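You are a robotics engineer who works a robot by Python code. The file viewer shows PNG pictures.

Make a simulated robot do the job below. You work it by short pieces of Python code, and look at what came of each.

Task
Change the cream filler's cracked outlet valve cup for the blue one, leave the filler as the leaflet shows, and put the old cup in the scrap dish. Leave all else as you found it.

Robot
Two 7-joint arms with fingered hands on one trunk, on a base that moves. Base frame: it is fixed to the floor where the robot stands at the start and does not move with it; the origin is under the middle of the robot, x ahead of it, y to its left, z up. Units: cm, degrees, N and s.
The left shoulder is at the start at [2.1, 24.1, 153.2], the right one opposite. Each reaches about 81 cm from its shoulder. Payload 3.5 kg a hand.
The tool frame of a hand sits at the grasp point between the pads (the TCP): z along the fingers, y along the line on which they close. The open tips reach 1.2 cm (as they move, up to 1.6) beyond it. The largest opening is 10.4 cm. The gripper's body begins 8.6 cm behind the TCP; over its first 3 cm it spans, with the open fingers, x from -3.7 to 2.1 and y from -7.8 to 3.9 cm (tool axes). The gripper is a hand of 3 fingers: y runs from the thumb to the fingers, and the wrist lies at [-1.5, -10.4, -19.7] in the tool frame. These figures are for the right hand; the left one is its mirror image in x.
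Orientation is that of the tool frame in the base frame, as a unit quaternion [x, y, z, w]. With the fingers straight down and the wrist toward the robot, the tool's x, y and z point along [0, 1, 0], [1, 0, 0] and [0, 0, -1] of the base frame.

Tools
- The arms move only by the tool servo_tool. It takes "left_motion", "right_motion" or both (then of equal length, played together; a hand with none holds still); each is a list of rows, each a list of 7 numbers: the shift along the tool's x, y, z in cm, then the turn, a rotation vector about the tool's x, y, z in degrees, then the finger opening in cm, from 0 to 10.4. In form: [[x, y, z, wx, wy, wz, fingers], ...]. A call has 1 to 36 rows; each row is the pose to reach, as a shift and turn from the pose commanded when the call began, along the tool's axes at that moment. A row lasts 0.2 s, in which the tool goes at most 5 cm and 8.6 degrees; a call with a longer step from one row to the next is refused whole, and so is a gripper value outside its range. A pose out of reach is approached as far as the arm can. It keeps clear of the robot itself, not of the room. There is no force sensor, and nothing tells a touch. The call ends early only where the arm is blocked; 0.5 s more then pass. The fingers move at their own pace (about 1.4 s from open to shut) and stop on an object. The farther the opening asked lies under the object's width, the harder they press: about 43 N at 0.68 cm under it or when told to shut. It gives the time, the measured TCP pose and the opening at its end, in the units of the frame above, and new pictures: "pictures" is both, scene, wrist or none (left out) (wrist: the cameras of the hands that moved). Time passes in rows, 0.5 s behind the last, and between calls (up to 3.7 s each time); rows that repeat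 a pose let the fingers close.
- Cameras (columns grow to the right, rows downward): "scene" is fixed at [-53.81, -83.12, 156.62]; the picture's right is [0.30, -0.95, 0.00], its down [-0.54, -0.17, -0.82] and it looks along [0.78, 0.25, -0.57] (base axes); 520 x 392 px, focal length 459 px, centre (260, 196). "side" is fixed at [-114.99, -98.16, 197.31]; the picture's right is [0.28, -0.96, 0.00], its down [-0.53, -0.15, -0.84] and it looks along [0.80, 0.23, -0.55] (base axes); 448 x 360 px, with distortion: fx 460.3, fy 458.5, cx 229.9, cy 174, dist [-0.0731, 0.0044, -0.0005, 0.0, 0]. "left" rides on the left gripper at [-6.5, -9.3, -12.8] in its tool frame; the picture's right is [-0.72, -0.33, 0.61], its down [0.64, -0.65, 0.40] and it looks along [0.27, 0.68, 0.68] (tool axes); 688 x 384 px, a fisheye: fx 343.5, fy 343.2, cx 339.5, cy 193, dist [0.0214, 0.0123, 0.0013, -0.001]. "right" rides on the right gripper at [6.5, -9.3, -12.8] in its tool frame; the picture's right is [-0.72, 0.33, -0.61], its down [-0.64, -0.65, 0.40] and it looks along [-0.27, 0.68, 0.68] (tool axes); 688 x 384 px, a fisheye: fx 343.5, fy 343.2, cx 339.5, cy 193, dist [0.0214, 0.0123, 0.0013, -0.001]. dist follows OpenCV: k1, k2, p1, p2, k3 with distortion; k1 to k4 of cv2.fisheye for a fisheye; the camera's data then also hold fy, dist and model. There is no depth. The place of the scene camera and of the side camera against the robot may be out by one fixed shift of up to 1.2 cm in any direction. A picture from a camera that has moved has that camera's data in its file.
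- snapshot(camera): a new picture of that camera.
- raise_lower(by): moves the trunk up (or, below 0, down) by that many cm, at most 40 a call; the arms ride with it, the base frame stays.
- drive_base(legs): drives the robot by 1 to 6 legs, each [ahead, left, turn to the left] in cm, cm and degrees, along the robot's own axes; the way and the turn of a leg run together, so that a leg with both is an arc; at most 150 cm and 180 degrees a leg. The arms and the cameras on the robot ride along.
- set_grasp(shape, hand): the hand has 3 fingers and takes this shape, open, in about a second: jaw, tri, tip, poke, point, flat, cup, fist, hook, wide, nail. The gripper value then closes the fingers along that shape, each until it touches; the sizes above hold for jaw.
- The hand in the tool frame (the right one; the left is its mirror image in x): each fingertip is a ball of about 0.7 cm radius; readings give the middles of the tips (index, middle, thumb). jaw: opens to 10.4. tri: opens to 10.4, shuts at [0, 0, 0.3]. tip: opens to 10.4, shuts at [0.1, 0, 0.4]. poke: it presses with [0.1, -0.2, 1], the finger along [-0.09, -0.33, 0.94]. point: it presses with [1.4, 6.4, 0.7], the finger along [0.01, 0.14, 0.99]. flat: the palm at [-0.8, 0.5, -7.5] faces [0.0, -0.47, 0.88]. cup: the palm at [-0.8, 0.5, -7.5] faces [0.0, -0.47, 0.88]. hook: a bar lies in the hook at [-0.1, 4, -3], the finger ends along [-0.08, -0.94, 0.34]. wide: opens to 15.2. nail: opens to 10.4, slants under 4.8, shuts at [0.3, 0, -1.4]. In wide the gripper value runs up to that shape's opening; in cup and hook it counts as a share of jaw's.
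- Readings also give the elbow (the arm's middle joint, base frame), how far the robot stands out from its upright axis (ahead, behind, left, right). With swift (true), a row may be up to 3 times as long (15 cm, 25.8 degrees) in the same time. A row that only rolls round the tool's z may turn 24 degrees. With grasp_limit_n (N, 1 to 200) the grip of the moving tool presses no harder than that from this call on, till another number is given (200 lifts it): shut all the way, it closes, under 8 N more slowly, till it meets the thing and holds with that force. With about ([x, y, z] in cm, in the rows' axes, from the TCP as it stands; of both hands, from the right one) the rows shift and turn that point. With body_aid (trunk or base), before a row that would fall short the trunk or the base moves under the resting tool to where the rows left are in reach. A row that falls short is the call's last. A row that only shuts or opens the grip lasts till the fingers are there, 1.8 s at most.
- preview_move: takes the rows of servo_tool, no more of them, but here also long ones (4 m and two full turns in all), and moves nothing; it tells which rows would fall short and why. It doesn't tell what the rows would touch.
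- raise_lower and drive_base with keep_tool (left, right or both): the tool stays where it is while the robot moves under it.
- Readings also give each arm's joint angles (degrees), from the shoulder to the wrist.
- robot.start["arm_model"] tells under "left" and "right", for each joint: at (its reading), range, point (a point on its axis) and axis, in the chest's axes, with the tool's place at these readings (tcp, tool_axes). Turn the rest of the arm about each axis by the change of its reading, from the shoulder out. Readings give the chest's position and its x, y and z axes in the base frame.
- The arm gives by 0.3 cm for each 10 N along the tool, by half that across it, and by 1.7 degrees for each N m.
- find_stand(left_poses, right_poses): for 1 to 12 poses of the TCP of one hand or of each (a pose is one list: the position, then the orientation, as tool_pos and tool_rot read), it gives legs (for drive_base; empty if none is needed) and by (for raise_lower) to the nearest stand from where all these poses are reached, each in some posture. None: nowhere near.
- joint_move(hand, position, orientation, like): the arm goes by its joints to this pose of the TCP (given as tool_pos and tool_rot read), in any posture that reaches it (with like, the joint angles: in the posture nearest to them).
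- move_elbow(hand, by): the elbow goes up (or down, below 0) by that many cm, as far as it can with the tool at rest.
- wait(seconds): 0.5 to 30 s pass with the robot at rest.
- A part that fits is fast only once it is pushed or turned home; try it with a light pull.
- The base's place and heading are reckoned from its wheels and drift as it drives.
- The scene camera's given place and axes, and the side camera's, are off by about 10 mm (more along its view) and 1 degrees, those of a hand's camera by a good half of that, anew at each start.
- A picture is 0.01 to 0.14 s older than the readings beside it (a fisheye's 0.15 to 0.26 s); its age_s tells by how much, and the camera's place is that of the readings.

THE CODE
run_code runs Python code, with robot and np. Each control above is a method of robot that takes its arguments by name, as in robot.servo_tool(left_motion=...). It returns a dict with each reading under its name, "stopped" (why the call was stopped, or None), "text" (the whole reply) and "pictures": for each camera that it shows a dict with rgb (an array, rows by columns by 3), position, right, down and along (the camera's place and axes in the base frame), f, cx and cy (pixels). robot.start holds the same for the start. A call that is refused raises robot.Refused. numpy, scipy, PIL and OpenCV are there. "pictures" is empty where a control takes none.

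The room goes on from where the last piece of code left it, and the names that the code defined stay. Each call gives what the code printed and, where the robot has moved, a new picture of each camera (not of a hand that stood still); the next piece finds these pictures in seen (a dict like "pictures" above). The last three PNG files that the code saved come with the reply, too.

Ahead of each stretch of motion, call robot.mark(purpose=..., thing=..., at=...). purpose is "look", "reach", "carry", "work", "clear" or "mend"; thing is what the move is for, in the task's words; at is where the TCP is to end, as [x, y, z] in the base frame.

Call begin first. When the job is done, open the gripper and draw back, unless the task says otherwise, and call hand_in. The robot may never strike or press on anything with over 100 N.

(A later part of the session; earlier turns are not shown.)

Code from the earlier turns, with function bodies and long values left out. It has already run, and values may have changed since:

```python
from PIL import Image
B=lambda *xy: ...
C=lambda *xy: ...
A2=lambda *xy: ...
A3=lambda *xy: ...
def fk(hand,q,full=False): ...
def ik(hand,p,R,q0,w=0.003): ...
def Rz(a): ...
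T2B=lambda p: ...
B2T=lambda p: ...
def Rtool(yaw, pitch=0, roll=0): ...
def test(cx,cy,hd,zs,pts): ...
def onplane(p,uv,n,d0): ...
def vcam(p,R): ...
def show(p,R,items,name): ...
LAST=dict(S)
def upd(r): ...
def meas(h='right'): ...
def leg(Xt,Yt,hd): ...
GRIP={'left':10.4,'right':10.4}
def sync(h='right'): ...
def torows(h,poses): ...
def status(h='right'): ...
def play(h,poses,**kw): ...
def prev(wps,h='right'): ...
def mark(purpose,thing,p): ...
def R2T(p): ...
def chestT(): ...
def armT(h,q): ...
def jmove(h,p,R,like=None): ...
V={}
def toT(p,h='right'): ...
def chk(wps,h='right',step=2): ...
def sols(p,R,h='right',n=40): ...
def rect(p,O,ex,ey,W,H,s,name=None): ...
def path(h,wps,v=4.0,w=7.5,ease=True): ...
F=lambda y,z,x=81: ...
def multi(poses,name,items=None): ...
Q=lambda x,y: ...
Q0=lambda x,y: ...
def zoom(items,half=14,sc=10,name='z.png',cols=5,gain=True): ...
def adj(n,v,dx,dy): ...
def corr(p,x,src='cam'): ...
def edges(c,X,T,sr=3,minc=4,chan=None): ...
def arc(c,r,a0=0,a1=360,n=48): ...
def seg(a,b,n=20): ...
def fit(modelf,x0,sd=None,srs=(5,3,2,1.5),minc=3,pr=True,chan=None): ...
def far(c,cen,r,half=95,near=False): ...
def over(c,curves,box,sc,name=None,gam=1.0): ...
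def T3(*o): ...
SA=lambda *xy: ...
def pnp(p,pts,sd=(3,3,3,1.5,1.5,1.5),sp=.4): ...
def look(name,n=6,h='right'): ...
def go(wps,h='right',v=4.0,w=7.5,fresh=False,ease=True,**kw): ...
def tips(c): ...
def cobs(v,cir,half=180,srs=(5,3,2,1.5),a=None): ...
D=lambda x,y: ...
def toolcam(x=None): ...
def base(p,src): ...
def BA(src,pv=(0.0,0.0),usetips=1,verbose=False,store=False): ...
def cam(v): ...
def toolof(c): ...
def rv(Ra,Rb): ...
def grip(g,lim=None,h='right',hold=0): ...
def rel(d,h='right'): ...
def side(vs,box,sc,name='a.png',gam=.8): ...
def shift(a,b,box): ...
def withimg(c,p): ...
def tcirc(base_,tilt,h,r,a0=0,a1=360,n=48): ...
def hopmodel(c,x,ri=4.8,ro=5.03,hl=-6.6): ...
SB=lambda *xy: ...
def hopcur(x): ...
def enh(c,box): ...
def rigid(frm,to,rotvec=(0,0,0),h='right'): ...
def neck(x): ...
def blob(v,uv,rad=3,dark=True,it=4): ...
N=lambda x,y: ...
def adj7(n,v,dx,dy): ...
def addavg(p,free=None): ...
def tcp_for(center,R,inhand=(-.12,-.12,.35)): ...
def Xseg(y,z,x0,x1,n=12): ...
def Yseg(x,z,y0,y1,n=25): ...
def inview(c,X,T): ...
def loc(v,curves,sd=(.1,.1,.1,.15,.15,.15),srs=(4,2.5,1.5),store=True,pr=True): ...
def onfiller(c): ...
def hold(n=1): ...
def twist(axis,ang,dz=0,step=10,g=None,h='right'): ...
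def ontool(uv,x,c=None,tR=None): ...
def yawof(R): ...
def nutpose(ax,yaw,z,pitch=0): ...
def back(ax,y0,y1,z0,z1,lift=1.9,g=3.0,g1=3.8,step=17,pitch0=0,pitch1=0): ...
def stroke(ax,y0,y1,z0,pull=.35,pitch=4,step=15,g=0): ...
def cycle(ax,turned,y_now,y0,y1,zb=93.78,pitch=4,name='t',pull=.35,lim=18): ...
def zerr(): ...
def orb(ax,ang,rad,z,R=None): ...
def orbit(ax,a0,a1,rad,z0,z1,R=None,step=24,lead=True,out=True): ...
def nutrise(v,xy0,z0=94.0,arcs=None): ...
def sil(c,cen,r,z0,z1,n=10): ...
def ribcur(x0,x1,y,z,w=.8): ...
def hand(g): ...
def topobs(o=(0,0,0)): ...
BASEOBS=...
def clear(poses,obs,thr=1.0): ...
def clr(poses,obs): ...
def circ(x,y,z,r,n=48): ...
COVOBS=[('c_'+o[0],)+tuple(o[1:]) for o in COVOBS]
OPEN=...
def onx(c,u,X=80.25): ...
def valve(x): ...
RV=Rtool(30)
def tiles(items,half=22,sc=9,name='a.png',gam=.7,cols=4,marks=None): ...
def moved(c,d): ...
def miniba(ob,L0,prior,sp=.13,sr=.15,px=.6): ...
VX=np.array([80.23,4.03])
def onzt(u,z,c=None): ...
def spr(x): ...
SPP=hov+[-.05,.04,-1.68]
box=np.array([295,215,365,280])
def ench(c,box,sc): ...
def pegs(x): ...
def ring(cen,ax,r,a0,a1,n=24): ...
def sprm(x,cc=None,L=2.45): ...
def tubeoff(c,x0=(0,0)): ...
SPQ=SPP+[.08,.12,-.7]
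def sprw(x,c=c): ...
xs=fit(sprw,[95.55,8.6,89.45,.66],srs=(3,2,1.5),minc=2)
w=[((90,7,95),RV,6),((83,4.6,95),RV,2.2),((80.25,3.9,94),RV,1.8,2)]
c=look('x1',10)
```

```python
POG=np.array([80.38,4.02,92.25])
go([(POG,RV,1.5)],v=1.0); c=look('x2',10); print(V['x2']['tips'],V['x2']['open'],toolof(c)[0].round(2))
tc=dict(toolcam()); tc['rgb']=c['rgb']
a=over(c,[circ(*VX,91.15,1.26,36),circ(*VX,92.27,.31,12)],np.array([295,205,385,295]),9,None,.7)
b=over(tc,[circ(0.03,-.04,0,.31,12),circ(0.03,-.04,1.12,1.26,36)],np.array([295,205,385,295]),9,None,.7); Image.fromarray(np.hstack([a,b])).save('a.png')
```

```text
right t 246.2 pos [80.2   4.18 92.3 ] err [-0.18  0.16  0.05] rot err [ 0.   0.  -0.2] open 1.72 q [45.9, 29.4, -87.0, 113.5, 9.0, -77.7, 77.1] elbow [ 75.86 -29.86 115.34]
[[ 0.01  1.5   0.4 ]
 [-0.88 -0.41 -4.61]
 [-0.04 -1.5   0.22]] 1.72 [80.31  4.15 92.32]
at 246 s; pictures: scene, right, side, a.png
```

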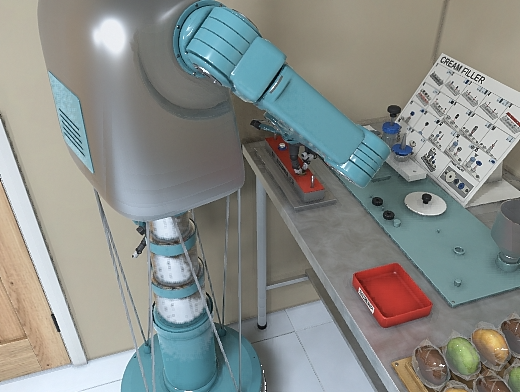

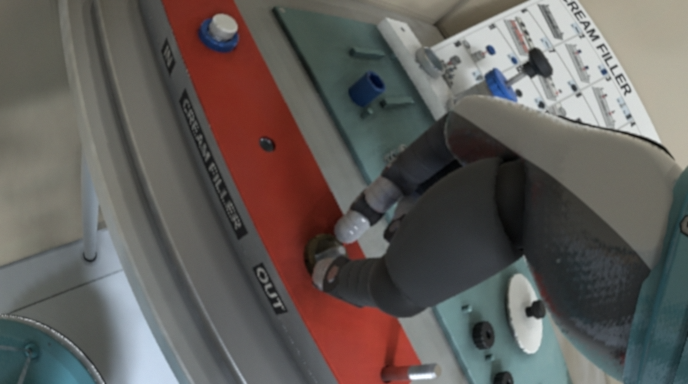

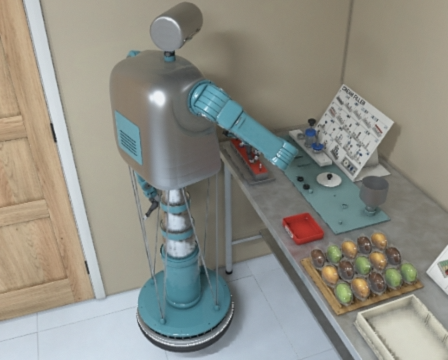

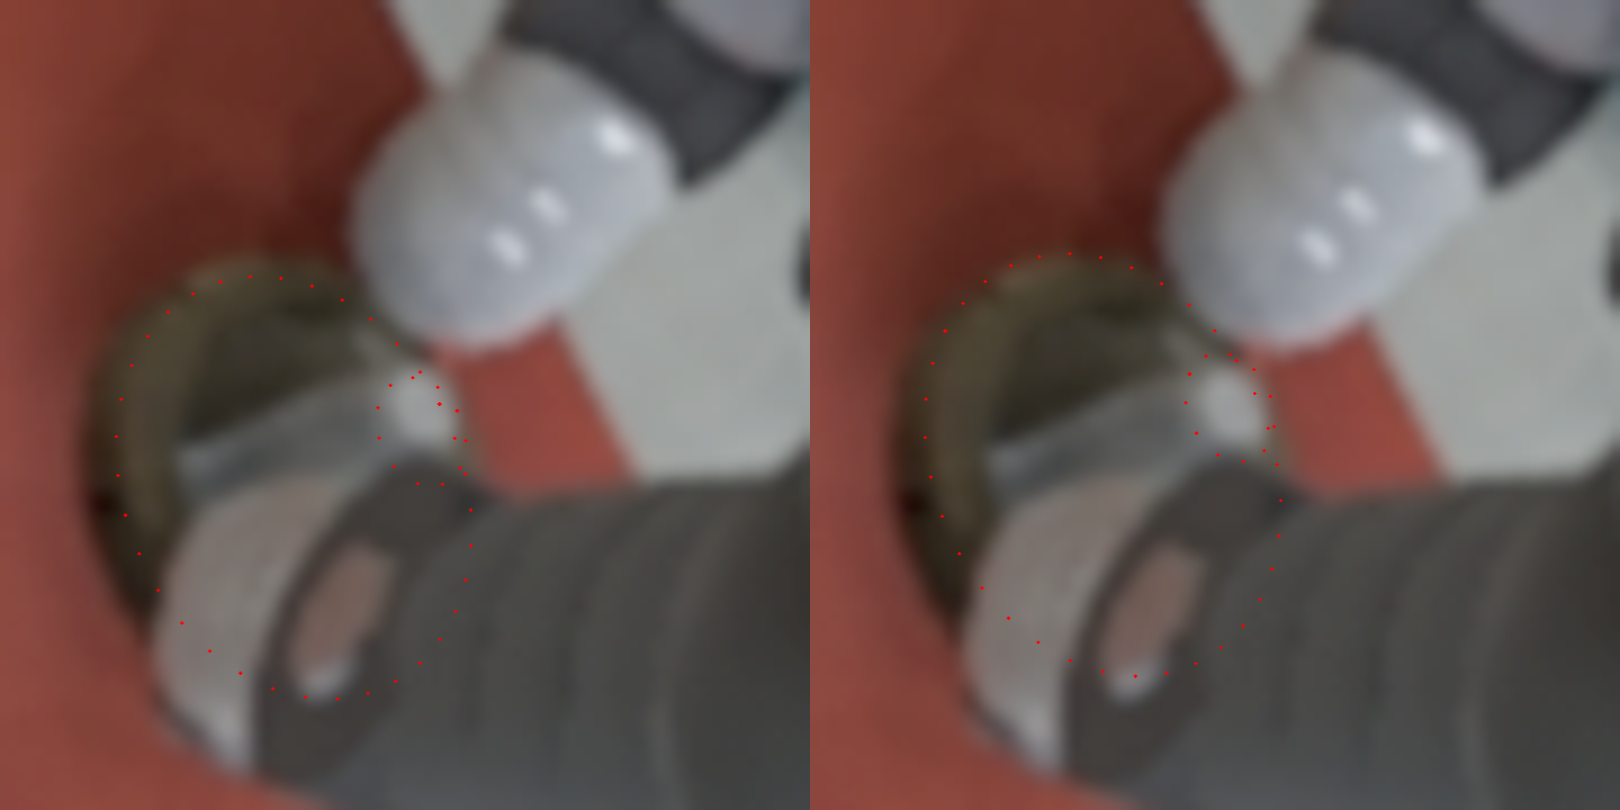

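```python
grip(0,7,hold=1); c=look('x3',8); print(V['x3']['tips'])
mark('carry','outlet valve poppet',POG+[0,0,4])
go([(POG+[0,0,1.2],RV,0)],v=.6); c=look('x4',8); print(V['x4']['tips'])
side(['x3','x4'],np.array([280,205,380,305]),8,'a.png',.7)
```

```text
right t 247.3 pos [80.26  4.22 92.32] err [-0.12  0.2   0.07] rot err [-0.  -0.1 -0.2] open 0.54 q [46.0, 29.4, -86.9, 113.7, 9.2, -77.9, 77.1] elbow [ 75.86 -29.86 115.34]
[[ 0.06  0.81  0.33]
 [-0.95 -0.39 -4.97]
 [-0.01 -1.21  0.38]]
right t 248.6 pos [80.23  4.   93.57] err [-0.15 -0.02  0.12] rot err [ 0.   0.  -0.2] open 0.41 q [46.7, 29.9, -86.1, 115.7, 10.3, -79.5, 76.5] elbow [ 76.31 -29.92 115.45]
[[ 0.18  0.69  0.41]
 [-0.98 -0.32 -5.54]
 [-0.03 -1.07  0.34]]
at 249 s; pictures: scene, right, side, a.png
```

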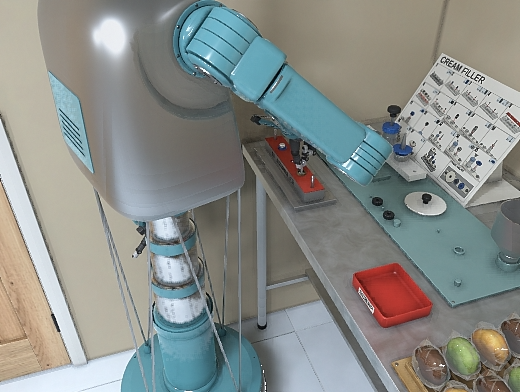

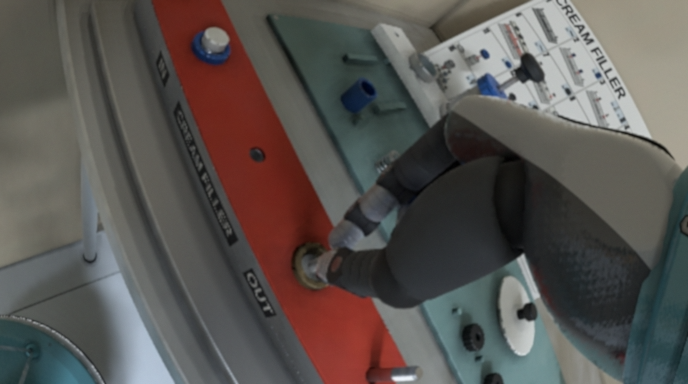

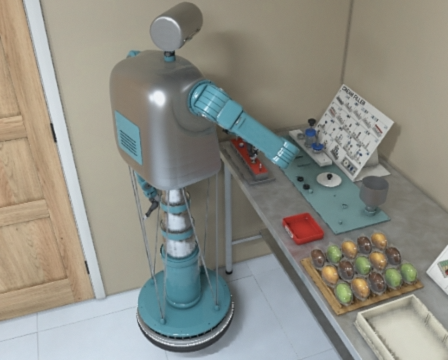

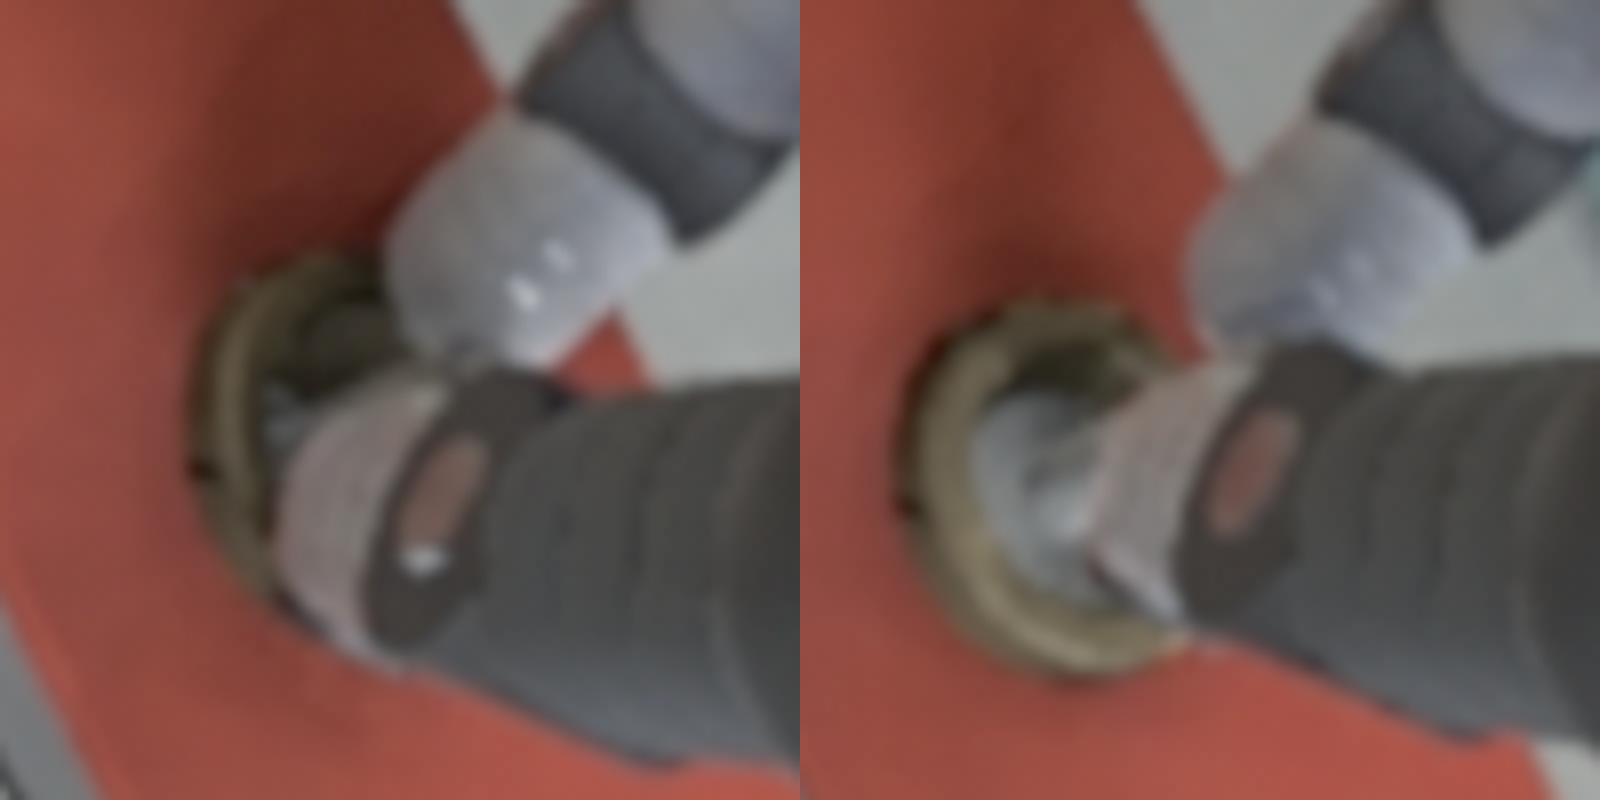

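```python
go([(POG+[0,0,4.4],RV,0)],v=1.0); c=look('x5',12); print(V['x5']['tips'],toolof(c)[0].round(2))
Image.fromarray(ench(c,np.array([255,205,385,315]),10)).save('a.png')
```

```text
right t 250.0 pos [80.19  4.09 96.89] err [-0.19  0.07  0.24] rot err [ 0.   0.  -0.1] open 0.4 q [49.3, 30.3, -84.5, 120.0, 13.9, -83.9, 75.9] elbow [ 76.83 -30.19 116.46]
[[ 0.18  0.69  0.41]
 [-0.98 -0.32 -5.54]
 [ 0.02 -1.01  0.34]] [80.3   4.1  96.83]
at 250 s; pictures: scene, right, side, a.png
```

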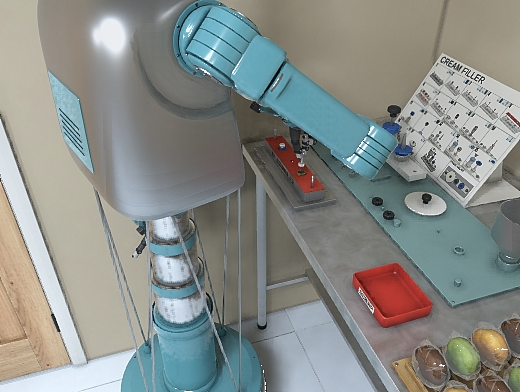

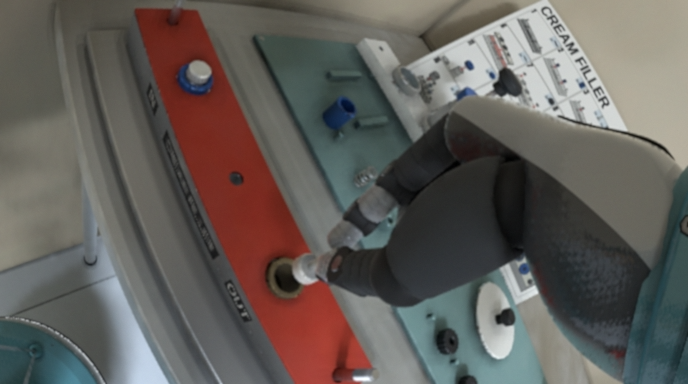

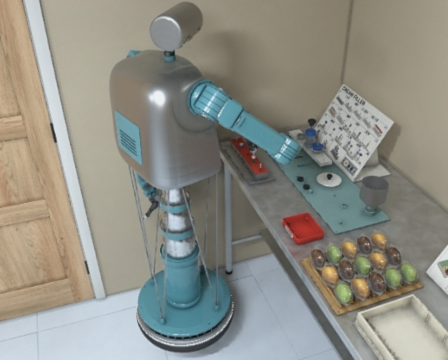

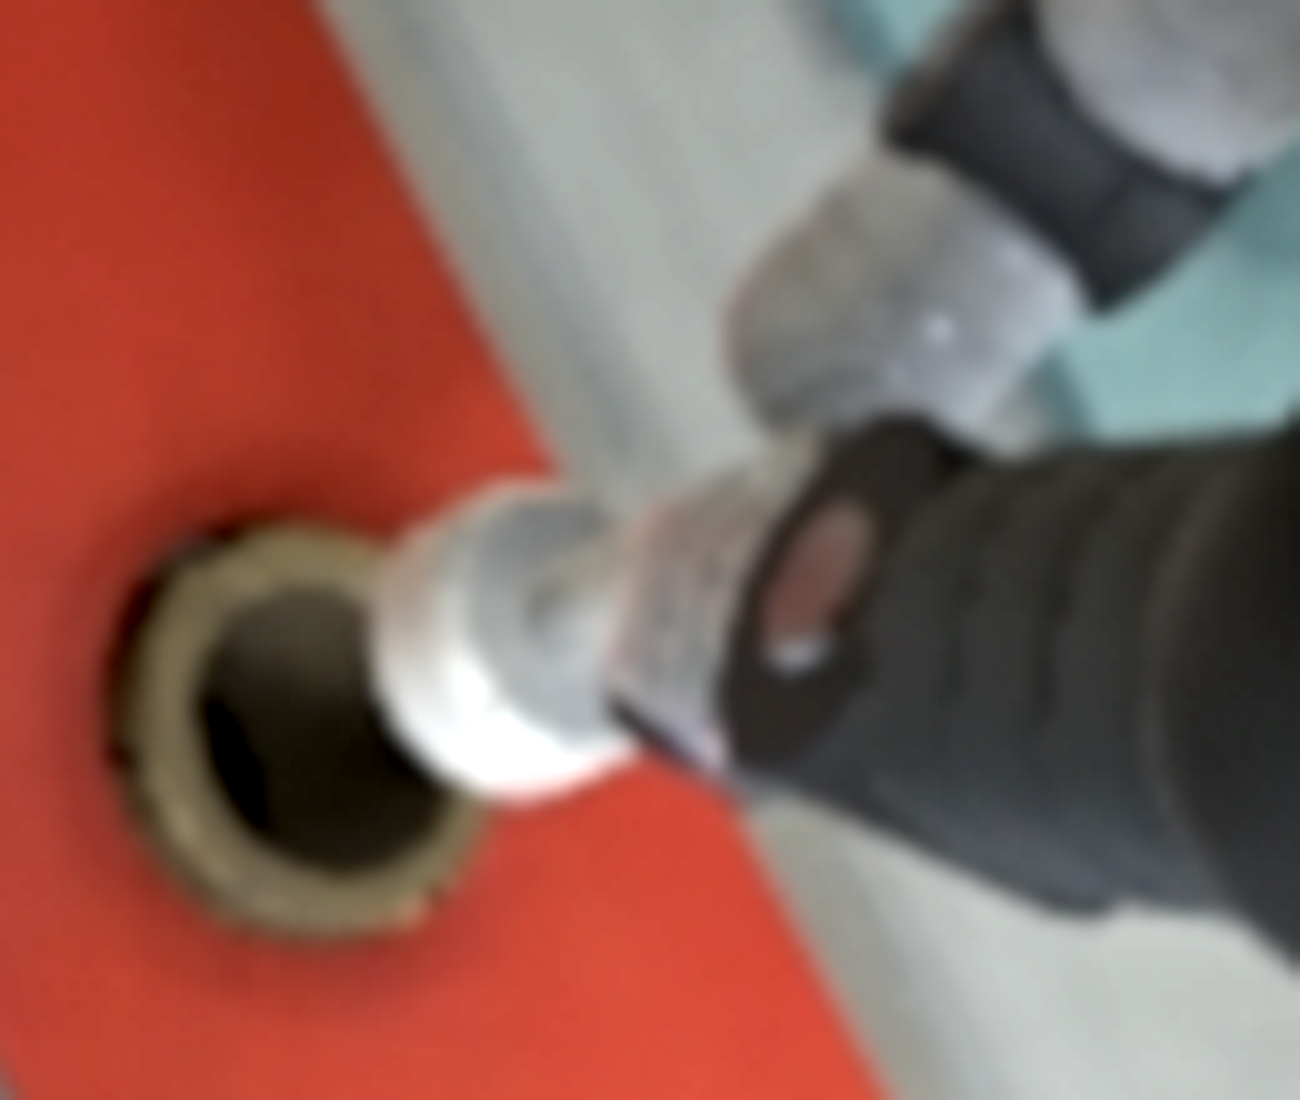

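```python
tc=dict(toolcam()); tc['rgb']=V['x5']['rgb']
def popm(x,cc,r=None,h=None):
    f=np.array(x[:3]); ax=f-np.array([.1,-.16,.37]); ax/=np.linalg.norm(ax); r=r or x[3]; h=h or x[4]
    return [(cc,*ring(f-.05*ax,ax,r,-135,40,36)),(cc,*ring(f-h*ax,ax,r-.04,-100,10,20))]
for zf in (3.2,3.4,3.6):
    x=fit(lambda x:popm(x,tc),[.1,-.16,zf,.78,.8],[.5,.5,.001,.2,.3],srs=(4,3,2,1.5),minc=2); p,R=toolof(cam('x5')); print('  foot T',(p+R@x[:3]).round(2))
    if zf==3.4: xs=x
a=over(tc,[m[1] for m in popm(xs,tc)],np.array([275,235,345,300]),11,None,.7)
def cupm(x,c,r=None):
    return [(c,*arc(x[:3],x[3],0,360,40)),(c,*far(c,x[:3],x[4],90)),*[(c,*s) for s in sil(c,x,x[4],87.3,89.4)],(c,*far(c,(x[0],x[1],87.05),x[4],70,True))]
for v in('w7','w8','w9','w10','w11','w12'):
    c=cam(v); d=tubeoff(c); x=fit(lambda x:cupm(x,c),[96.5,15.95,89.7,.865,1.26],[.5,.5,.3,.1,.1],srs=(4,3,2,1.5),minc=2); print(v,(x[:2]-d).round(2))
b=over(c,[m[1] for m in cupm(x,c)],np.array([225,120,295,185]),11,None,.7); Image.fromarray(np.hstack([a,b])).save('a.png')
ims=np.mean([robot.snapshot(camera='scene')['pictures']['scene']['rgb'] for i in range(16)],0).astype(np.uint8); SCX5=ims
Image.fromarray(ims).crop((285,145,320,182)).resize((875,925),Image.BICUBIC).save('b.png')
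```

```text
fit [ 0.027 -0.379  3.2    0.831  0.881] n 51 of 56 med px 0.12
  foot T [79.97  3.93 93.63]
  fit [-0.081 -0.222  3.4    0.85   0.976] n 51 of 56 med px 0.12
  foot T [80.15  3.91 93.43]
  fit [-0.183 -0.074  3.6    0.868  1.077] n 52 of 56 med px 0.19
  foot T [80.33  3.9  93.23]
  fit [-0.009 -0.006] n 56 of 60 med px 0.26
  fit [96.433 15.908 89.752  0.886  1.232] n 128 of 132 med px 0.26
w7 [96.44 15.91]
  fit [ 0.165 -0.035] n 55 of 60 med px 0.29
  fit [96.58  15.994 89.735  0.883  1.253] n 132 of 132 med px 0.22
w8 [96.42 16.03]
  fit [ 0.094 -0.039] n 53 of 60 med px 0.3
  fit [96.492 15.906 89.758  0.876  1.225] n 129 of 132 med px 0.28
w9 [96.4  15.95]
  fit [-0.146 -0.107] n 53 of 60 med px 0.32
  fit [96.25  15.817 89.754  0.865  1.215] n 124 of 132 med px 0.2
w10 [96.4  15.92]
  fit [ 0.102 -0.073] n 52 of 60 med px 0.3
  fit [96.49  15.929 89.768  0.875  1.223] n 127 of 132 med px 0.24
w11 [96.39 16.  ]
  fit [ 0.007 -0.148] n 58 of 60 med px 0.25
  fit [96.45  15.826 89.744  0.874  1.246] n 132 of 132 med px 0.22
w12 [96.44 15.97]
at 250 s; pictures: a.png, b.png
```

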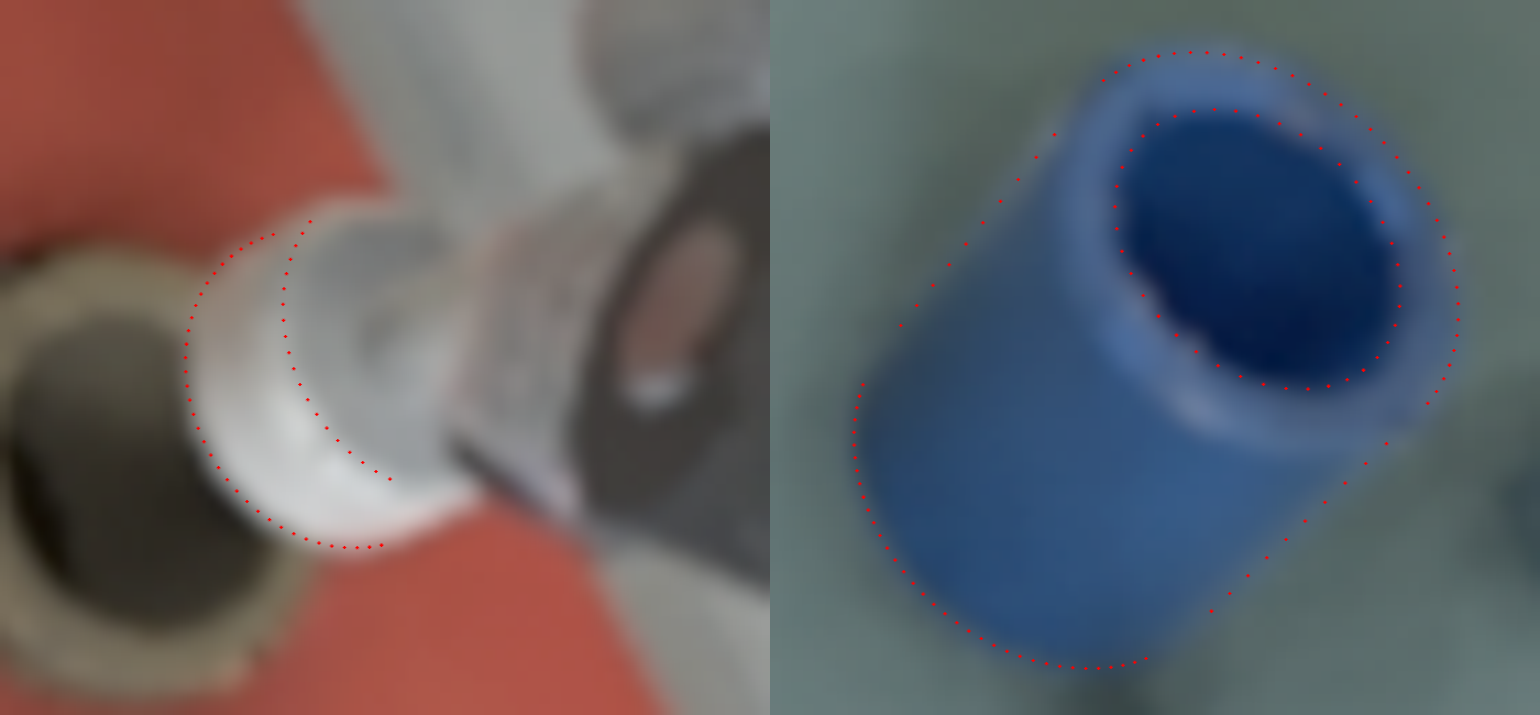

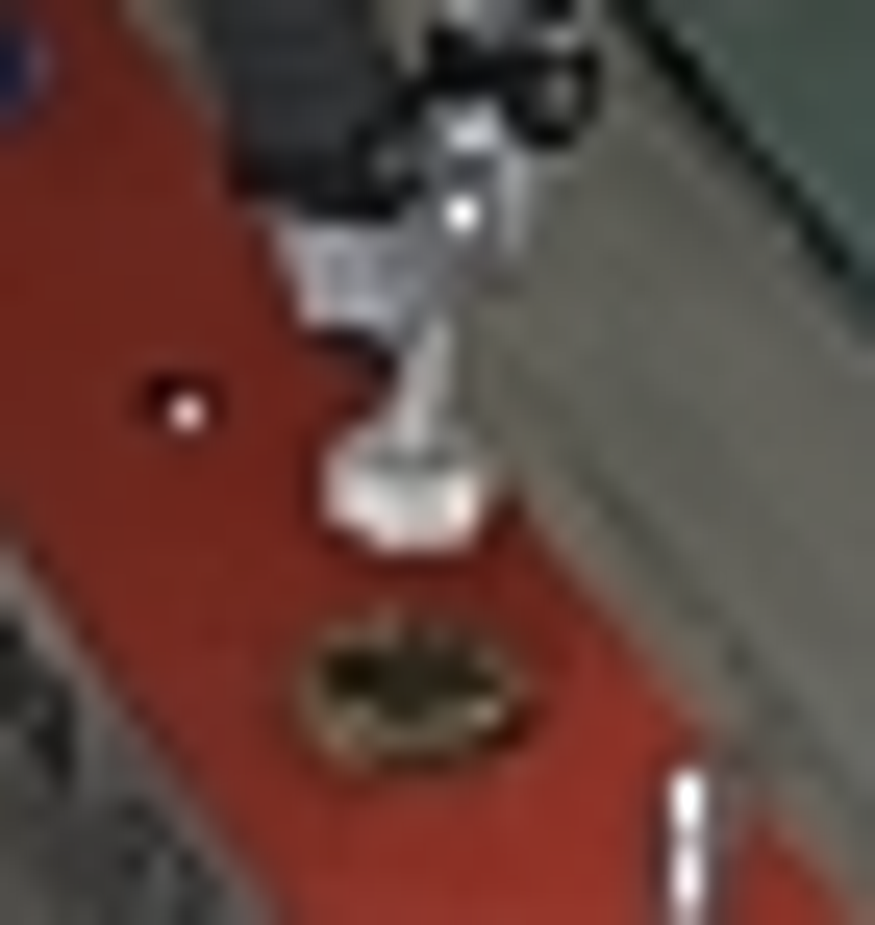

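```python
BC=np.array([96.42,15.97,89.74]); PIN=np.array([-.05,-.27,3.35]); O3=np.array([-.12,.1,.1])
hov=BC+[0,0,.55]-RV@PIN-O3; print(hov)
mark('carry','outlet valve poppet',hov-[0,0,2.9])
w=[((85,7,97),RV,0),((hov[0]-1.5,hov[1]-1,96),RV,0),((hov[0],hov[1],94.6),RV,0,2),(hov,RV,0,1)]
clear(path('right',w),COVOBS+OPEN+BASEOBS,2.)
go(w,v=3.5); c=look('x6',12); print(V['x6']['tips'],toolof(c)[0].round(2))
Image.fromarray(ench(c,np.array([255,215,365,315]),10)).save('a.png')
def scn(n=16): return np.mean([robot.snapshot(camera='scene')['pictures']['scene']['rgb'] for i in range(n)],0).astype(np.uint8)
S6=scn(); Image.fromarray(S6).crop((318,128,353,165)).resize((875,925),Image.BICUBIC).save('b.png')
```

```text
[96.74882686 16.04830127 93.54      ]
clearance {} rows 10
right t 252.3 pos [96.63 16.16 93.66] err [-0.12  0.11  0.12] rot err [-0.1  0.1 -0.1] open 0.39 q [60.1, 4.8, -79.1, 60.4, 28.3, -56.1, 55.1] elbow [ 78.16 -15.8  119.4 ]
[[ 0.18  0.69  0.41]
 [-0.81 -0.3  -5.66]
 [ 0.08 -0.94  0.3 ]] [96.66 16.19 93.83]
at 252 s; pictures: scene, right, side, a.png, b.png
```

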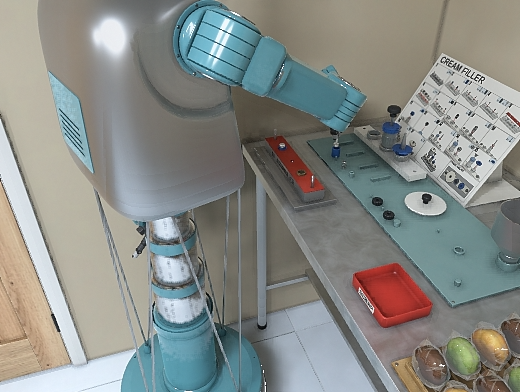

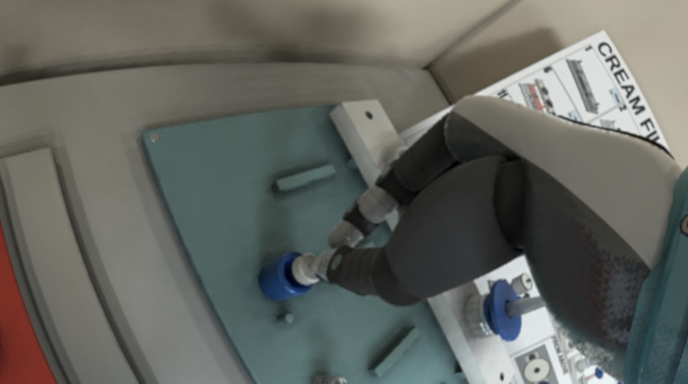

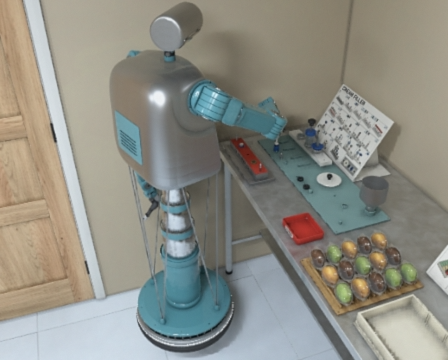

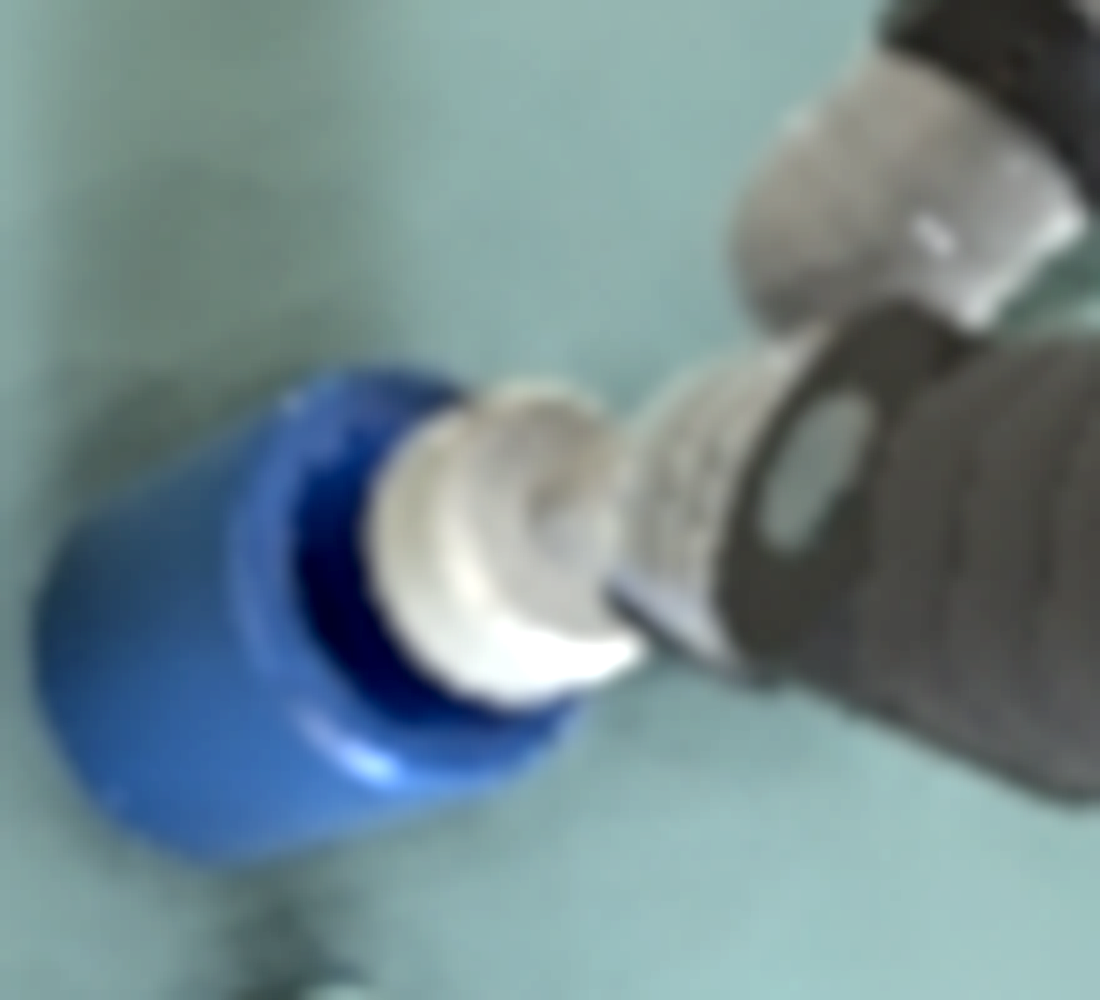

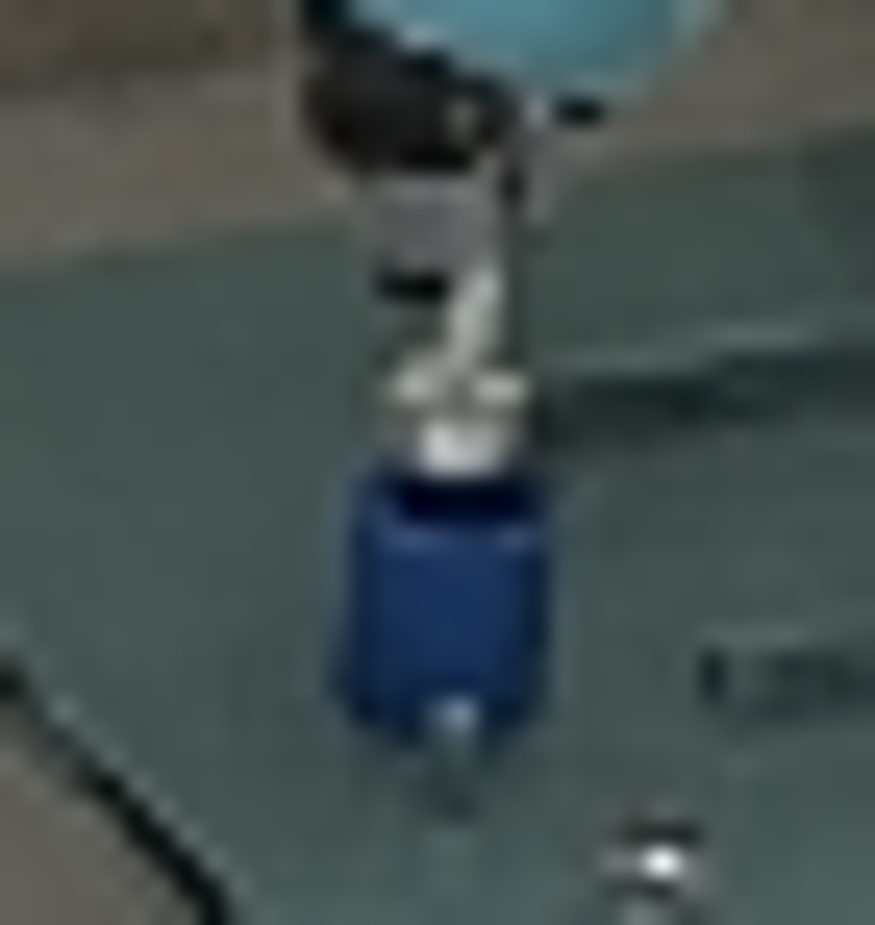

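```python
def cupm2(x,c,z=89.74):
    cen=np.array([x[0],x[1],z]); return [(c,*far(c,cen,x[2],85,True)),*[(c,*s) for s in sil(c,x,x[3],87.3,89.3)],(c,*far(c,(x[0],x[1],87.05),x[3],70,True))]
def popcup(v,zf=3.35):
    c=cam(v); tc=dict(toolcam()); tc['rgb']=c['rgb']; p,R=toolof(c)
    xc=fit(lambda x:cupm2(x,c),[96.42,15.97,.87,1.25],[.5,.5,.05,.05],srs=(4,3,2,1.5),minc=2)
    xp=fit(lambda x:popm(x,tc),[-.05,-.27,zf,.84,.95],[.5,.5,.001,.03,.3],srs=(3,2,1.5),minc=2)
    f=p+R@xp[:3]; print('foot',f.round(2),'cup-foot',(xc[:2]-f[:2]).round(2))
    over(c,[m[1] for m in cupm2(xc,c)]+[p+m[1]@R.T for m in popm(xp,tc)],np.array([255,235,345,310]),12,'a.png',.7)
    return xc,xp
xc,xp=popcup('x6')
g=S6.astype(float)
for row in range(141,158): 
    print(row, np.round(g[row,329:343].mean(1)).astype(int) if row<147 else np.round(g[row,329:343,2]-g[row,329:343,1]).astype(int))
```

```text
fit [96.496 16.046  0.922  1.283] n 91 of 92 med px 0.15
  fit [-0.074 -0.269  3.35   0.859  0.96 ] n 50 of 56 med px 0.1
foot [96.46 15.98 90.48] cup-foot [0.04 0.06]
141 [ 75  74  75  72  70  61  79 155 123  58  68  68  68  72]
142 [ 73  72  74  71  60 112 131 142  90  58  71  79  85  84]
143 [ 73  73  74  68 100 163 137 105 158 148  63  58  45  41]
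144 [ 75  75  74  70  82  92 113 104 111  88  35  45  43  41]
145 [ 76  76  76  74  88  99 187 157 148  91  37  40  48  50]
146 [ 77  77  78  82  62  87 168 169 133  60  50  59  62  66]
147 [-4 -2  6 18 24 22 17 15 16 17 14  5 -1 -3]
148 [-3 -1  9 23 32 31 28 27 28 27 21  9  0 -3]
149 [-3  0 10 25 36 38 37 35 35 33 24 10  0 -3]
150 [-3  0 11 26 36 40 41 40 39 35 24  9 -1 -2]
151 [-3  1 11 26 35 40 41 41 39 34 22  8 -1 -3]
152 [-1  2 13 26 35 38 40 41 39 32 20  7 -1 -3]
153 [-2  3 14 27 34 38 39 40 38 31 18  6 -1 -2]
154 [-1  4 16 27 33 36 37 38 36 30 17  5 -1 -3]
155 [-1  4 14 25 31 32 30 31 32 26 14  4 -1 -3]
156 [-2  1  8 18 24 24 20 19 22 19  9  2 -1 -3]
157 [-2  0  3  8 13 12  9  8 11 10  4  0 -2 -2]
at 252 s; pictures: a.png
```

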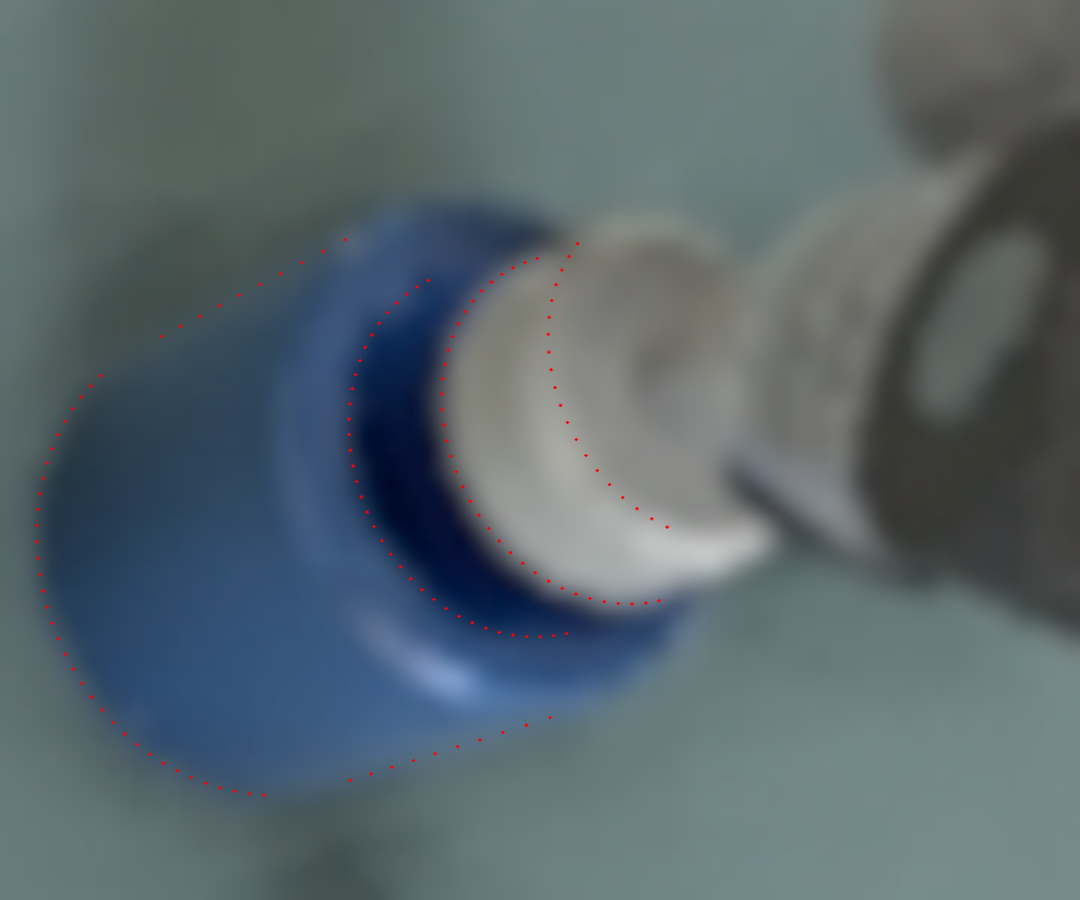

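```python
hov2=hov+[.03,.06,0]
go([(hov2-[0,0,.3],RV,0),(hov2-[0,0,1.1],RV,0)],v=.35); c=look('x7',12); print(V['x7']['tips'],toolof(c)[0].round(2))
b2=np.array([265,220,355,305]); Image.fromarray(np.hstack([ench(V['x6'],b2,9),ench(c,b2,9)])).save('a.png')
```

```text
right t 253.6 pos [96.64 16.16 92.57] err [-0.14  0.05  0.13] rot err [ 0.   0.  -0.2] open 0.44 q [59.2, 3.7, -79.3, 57.6, 27.6, -54.1, 54.8] elbow [ 77.9  -15.19 119.  ]
[[ 0.18  0.69  0.41]
 [-0.85 -0.35 -5.48]
 [ 0.08 -0.94  0.3 ]] [96.73 16.17 92.55]
at 254 s; pictures: scene, right, side, a.png
```

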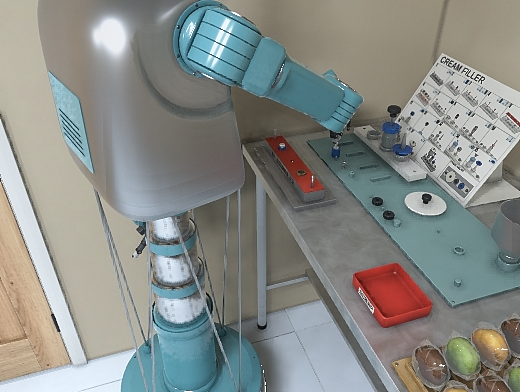

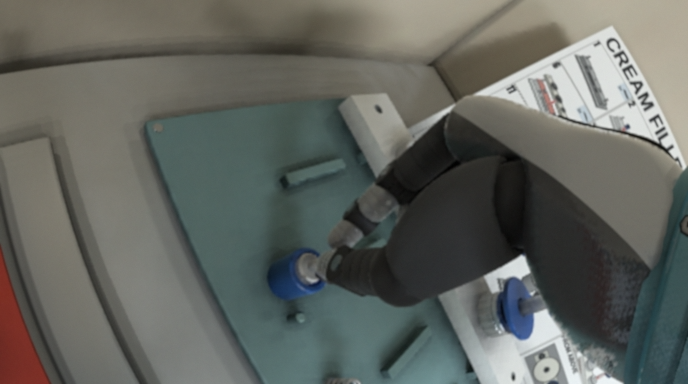

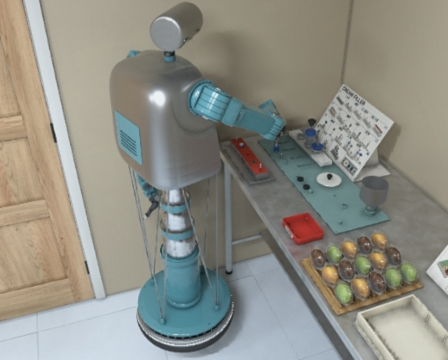

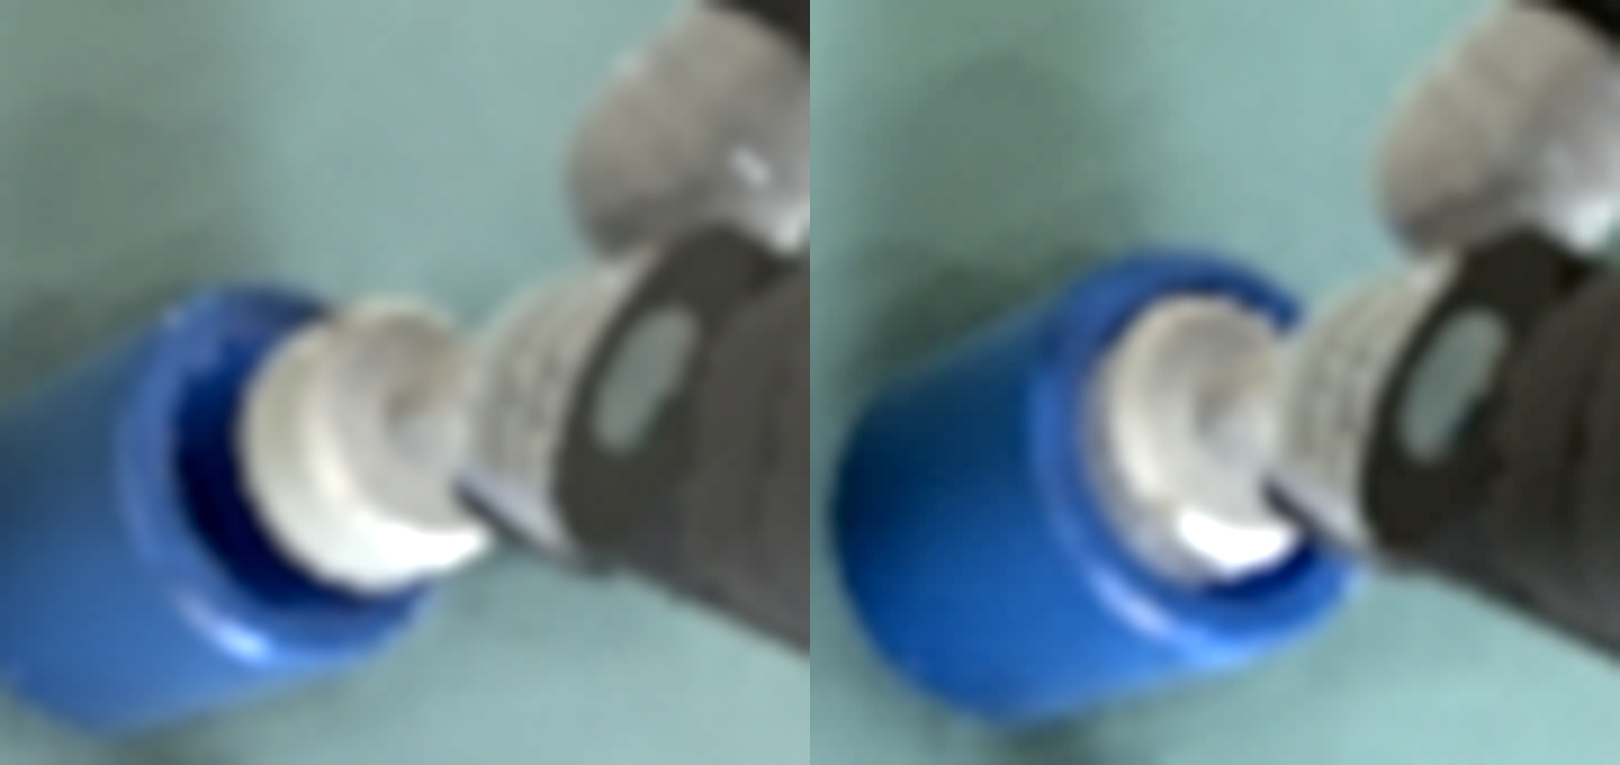

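```python
POP=hov2-[.04,0,2.68]
go([(POP,RV,0)],v=.7); c=look('x8',6)
mark('clear','outlet valve poppet',POP+[0,0,3]); grip(1.8); go([(POP+[0,0,3.2],RV,1.8)],v=1.8); c=look('x9',12)
b2=np.array([265,220,355,305]); Image.fromarray(np.hstack([ench(V['x8'],b2+[10,0,10,0],9),ench(c,b2,9)])).save('a.png')
```

```text
right t 254.9 pos [96.67 16.22 91.1 ] err [-0.07  0.11  0.24] rot err [ 0.   0.  -0.2] open 0.44 q [58.1, 2.3, -79.5, 54.0, 26.7, -51.4, 54.5] elbow [ 77.3  -14.8  118.54]
right t 256.4 pos [96.66 16.22 91.1 ] err [-0.08  0.11  0.24] rot err [ 0.   0.  -0.2] open 1.66 q [58.1, 2.3, -79.5, 54.0, 26.7, -51.4, 54.6] elbow [ 77.3  -14.8  118.54]
right t 257.5 pos [96.55 16.4  94.05] err [-0.18  0.29 -0.01] rot err [ 0.   0.  -0.2] open 1.66 q [60.7, 4.8, -79.8, 60.6, 28.8, -56.2, 55.6] elbow [ 78.13 -15.52 119.68]
at 258 s; pictures: scene, right, side, a.png
```

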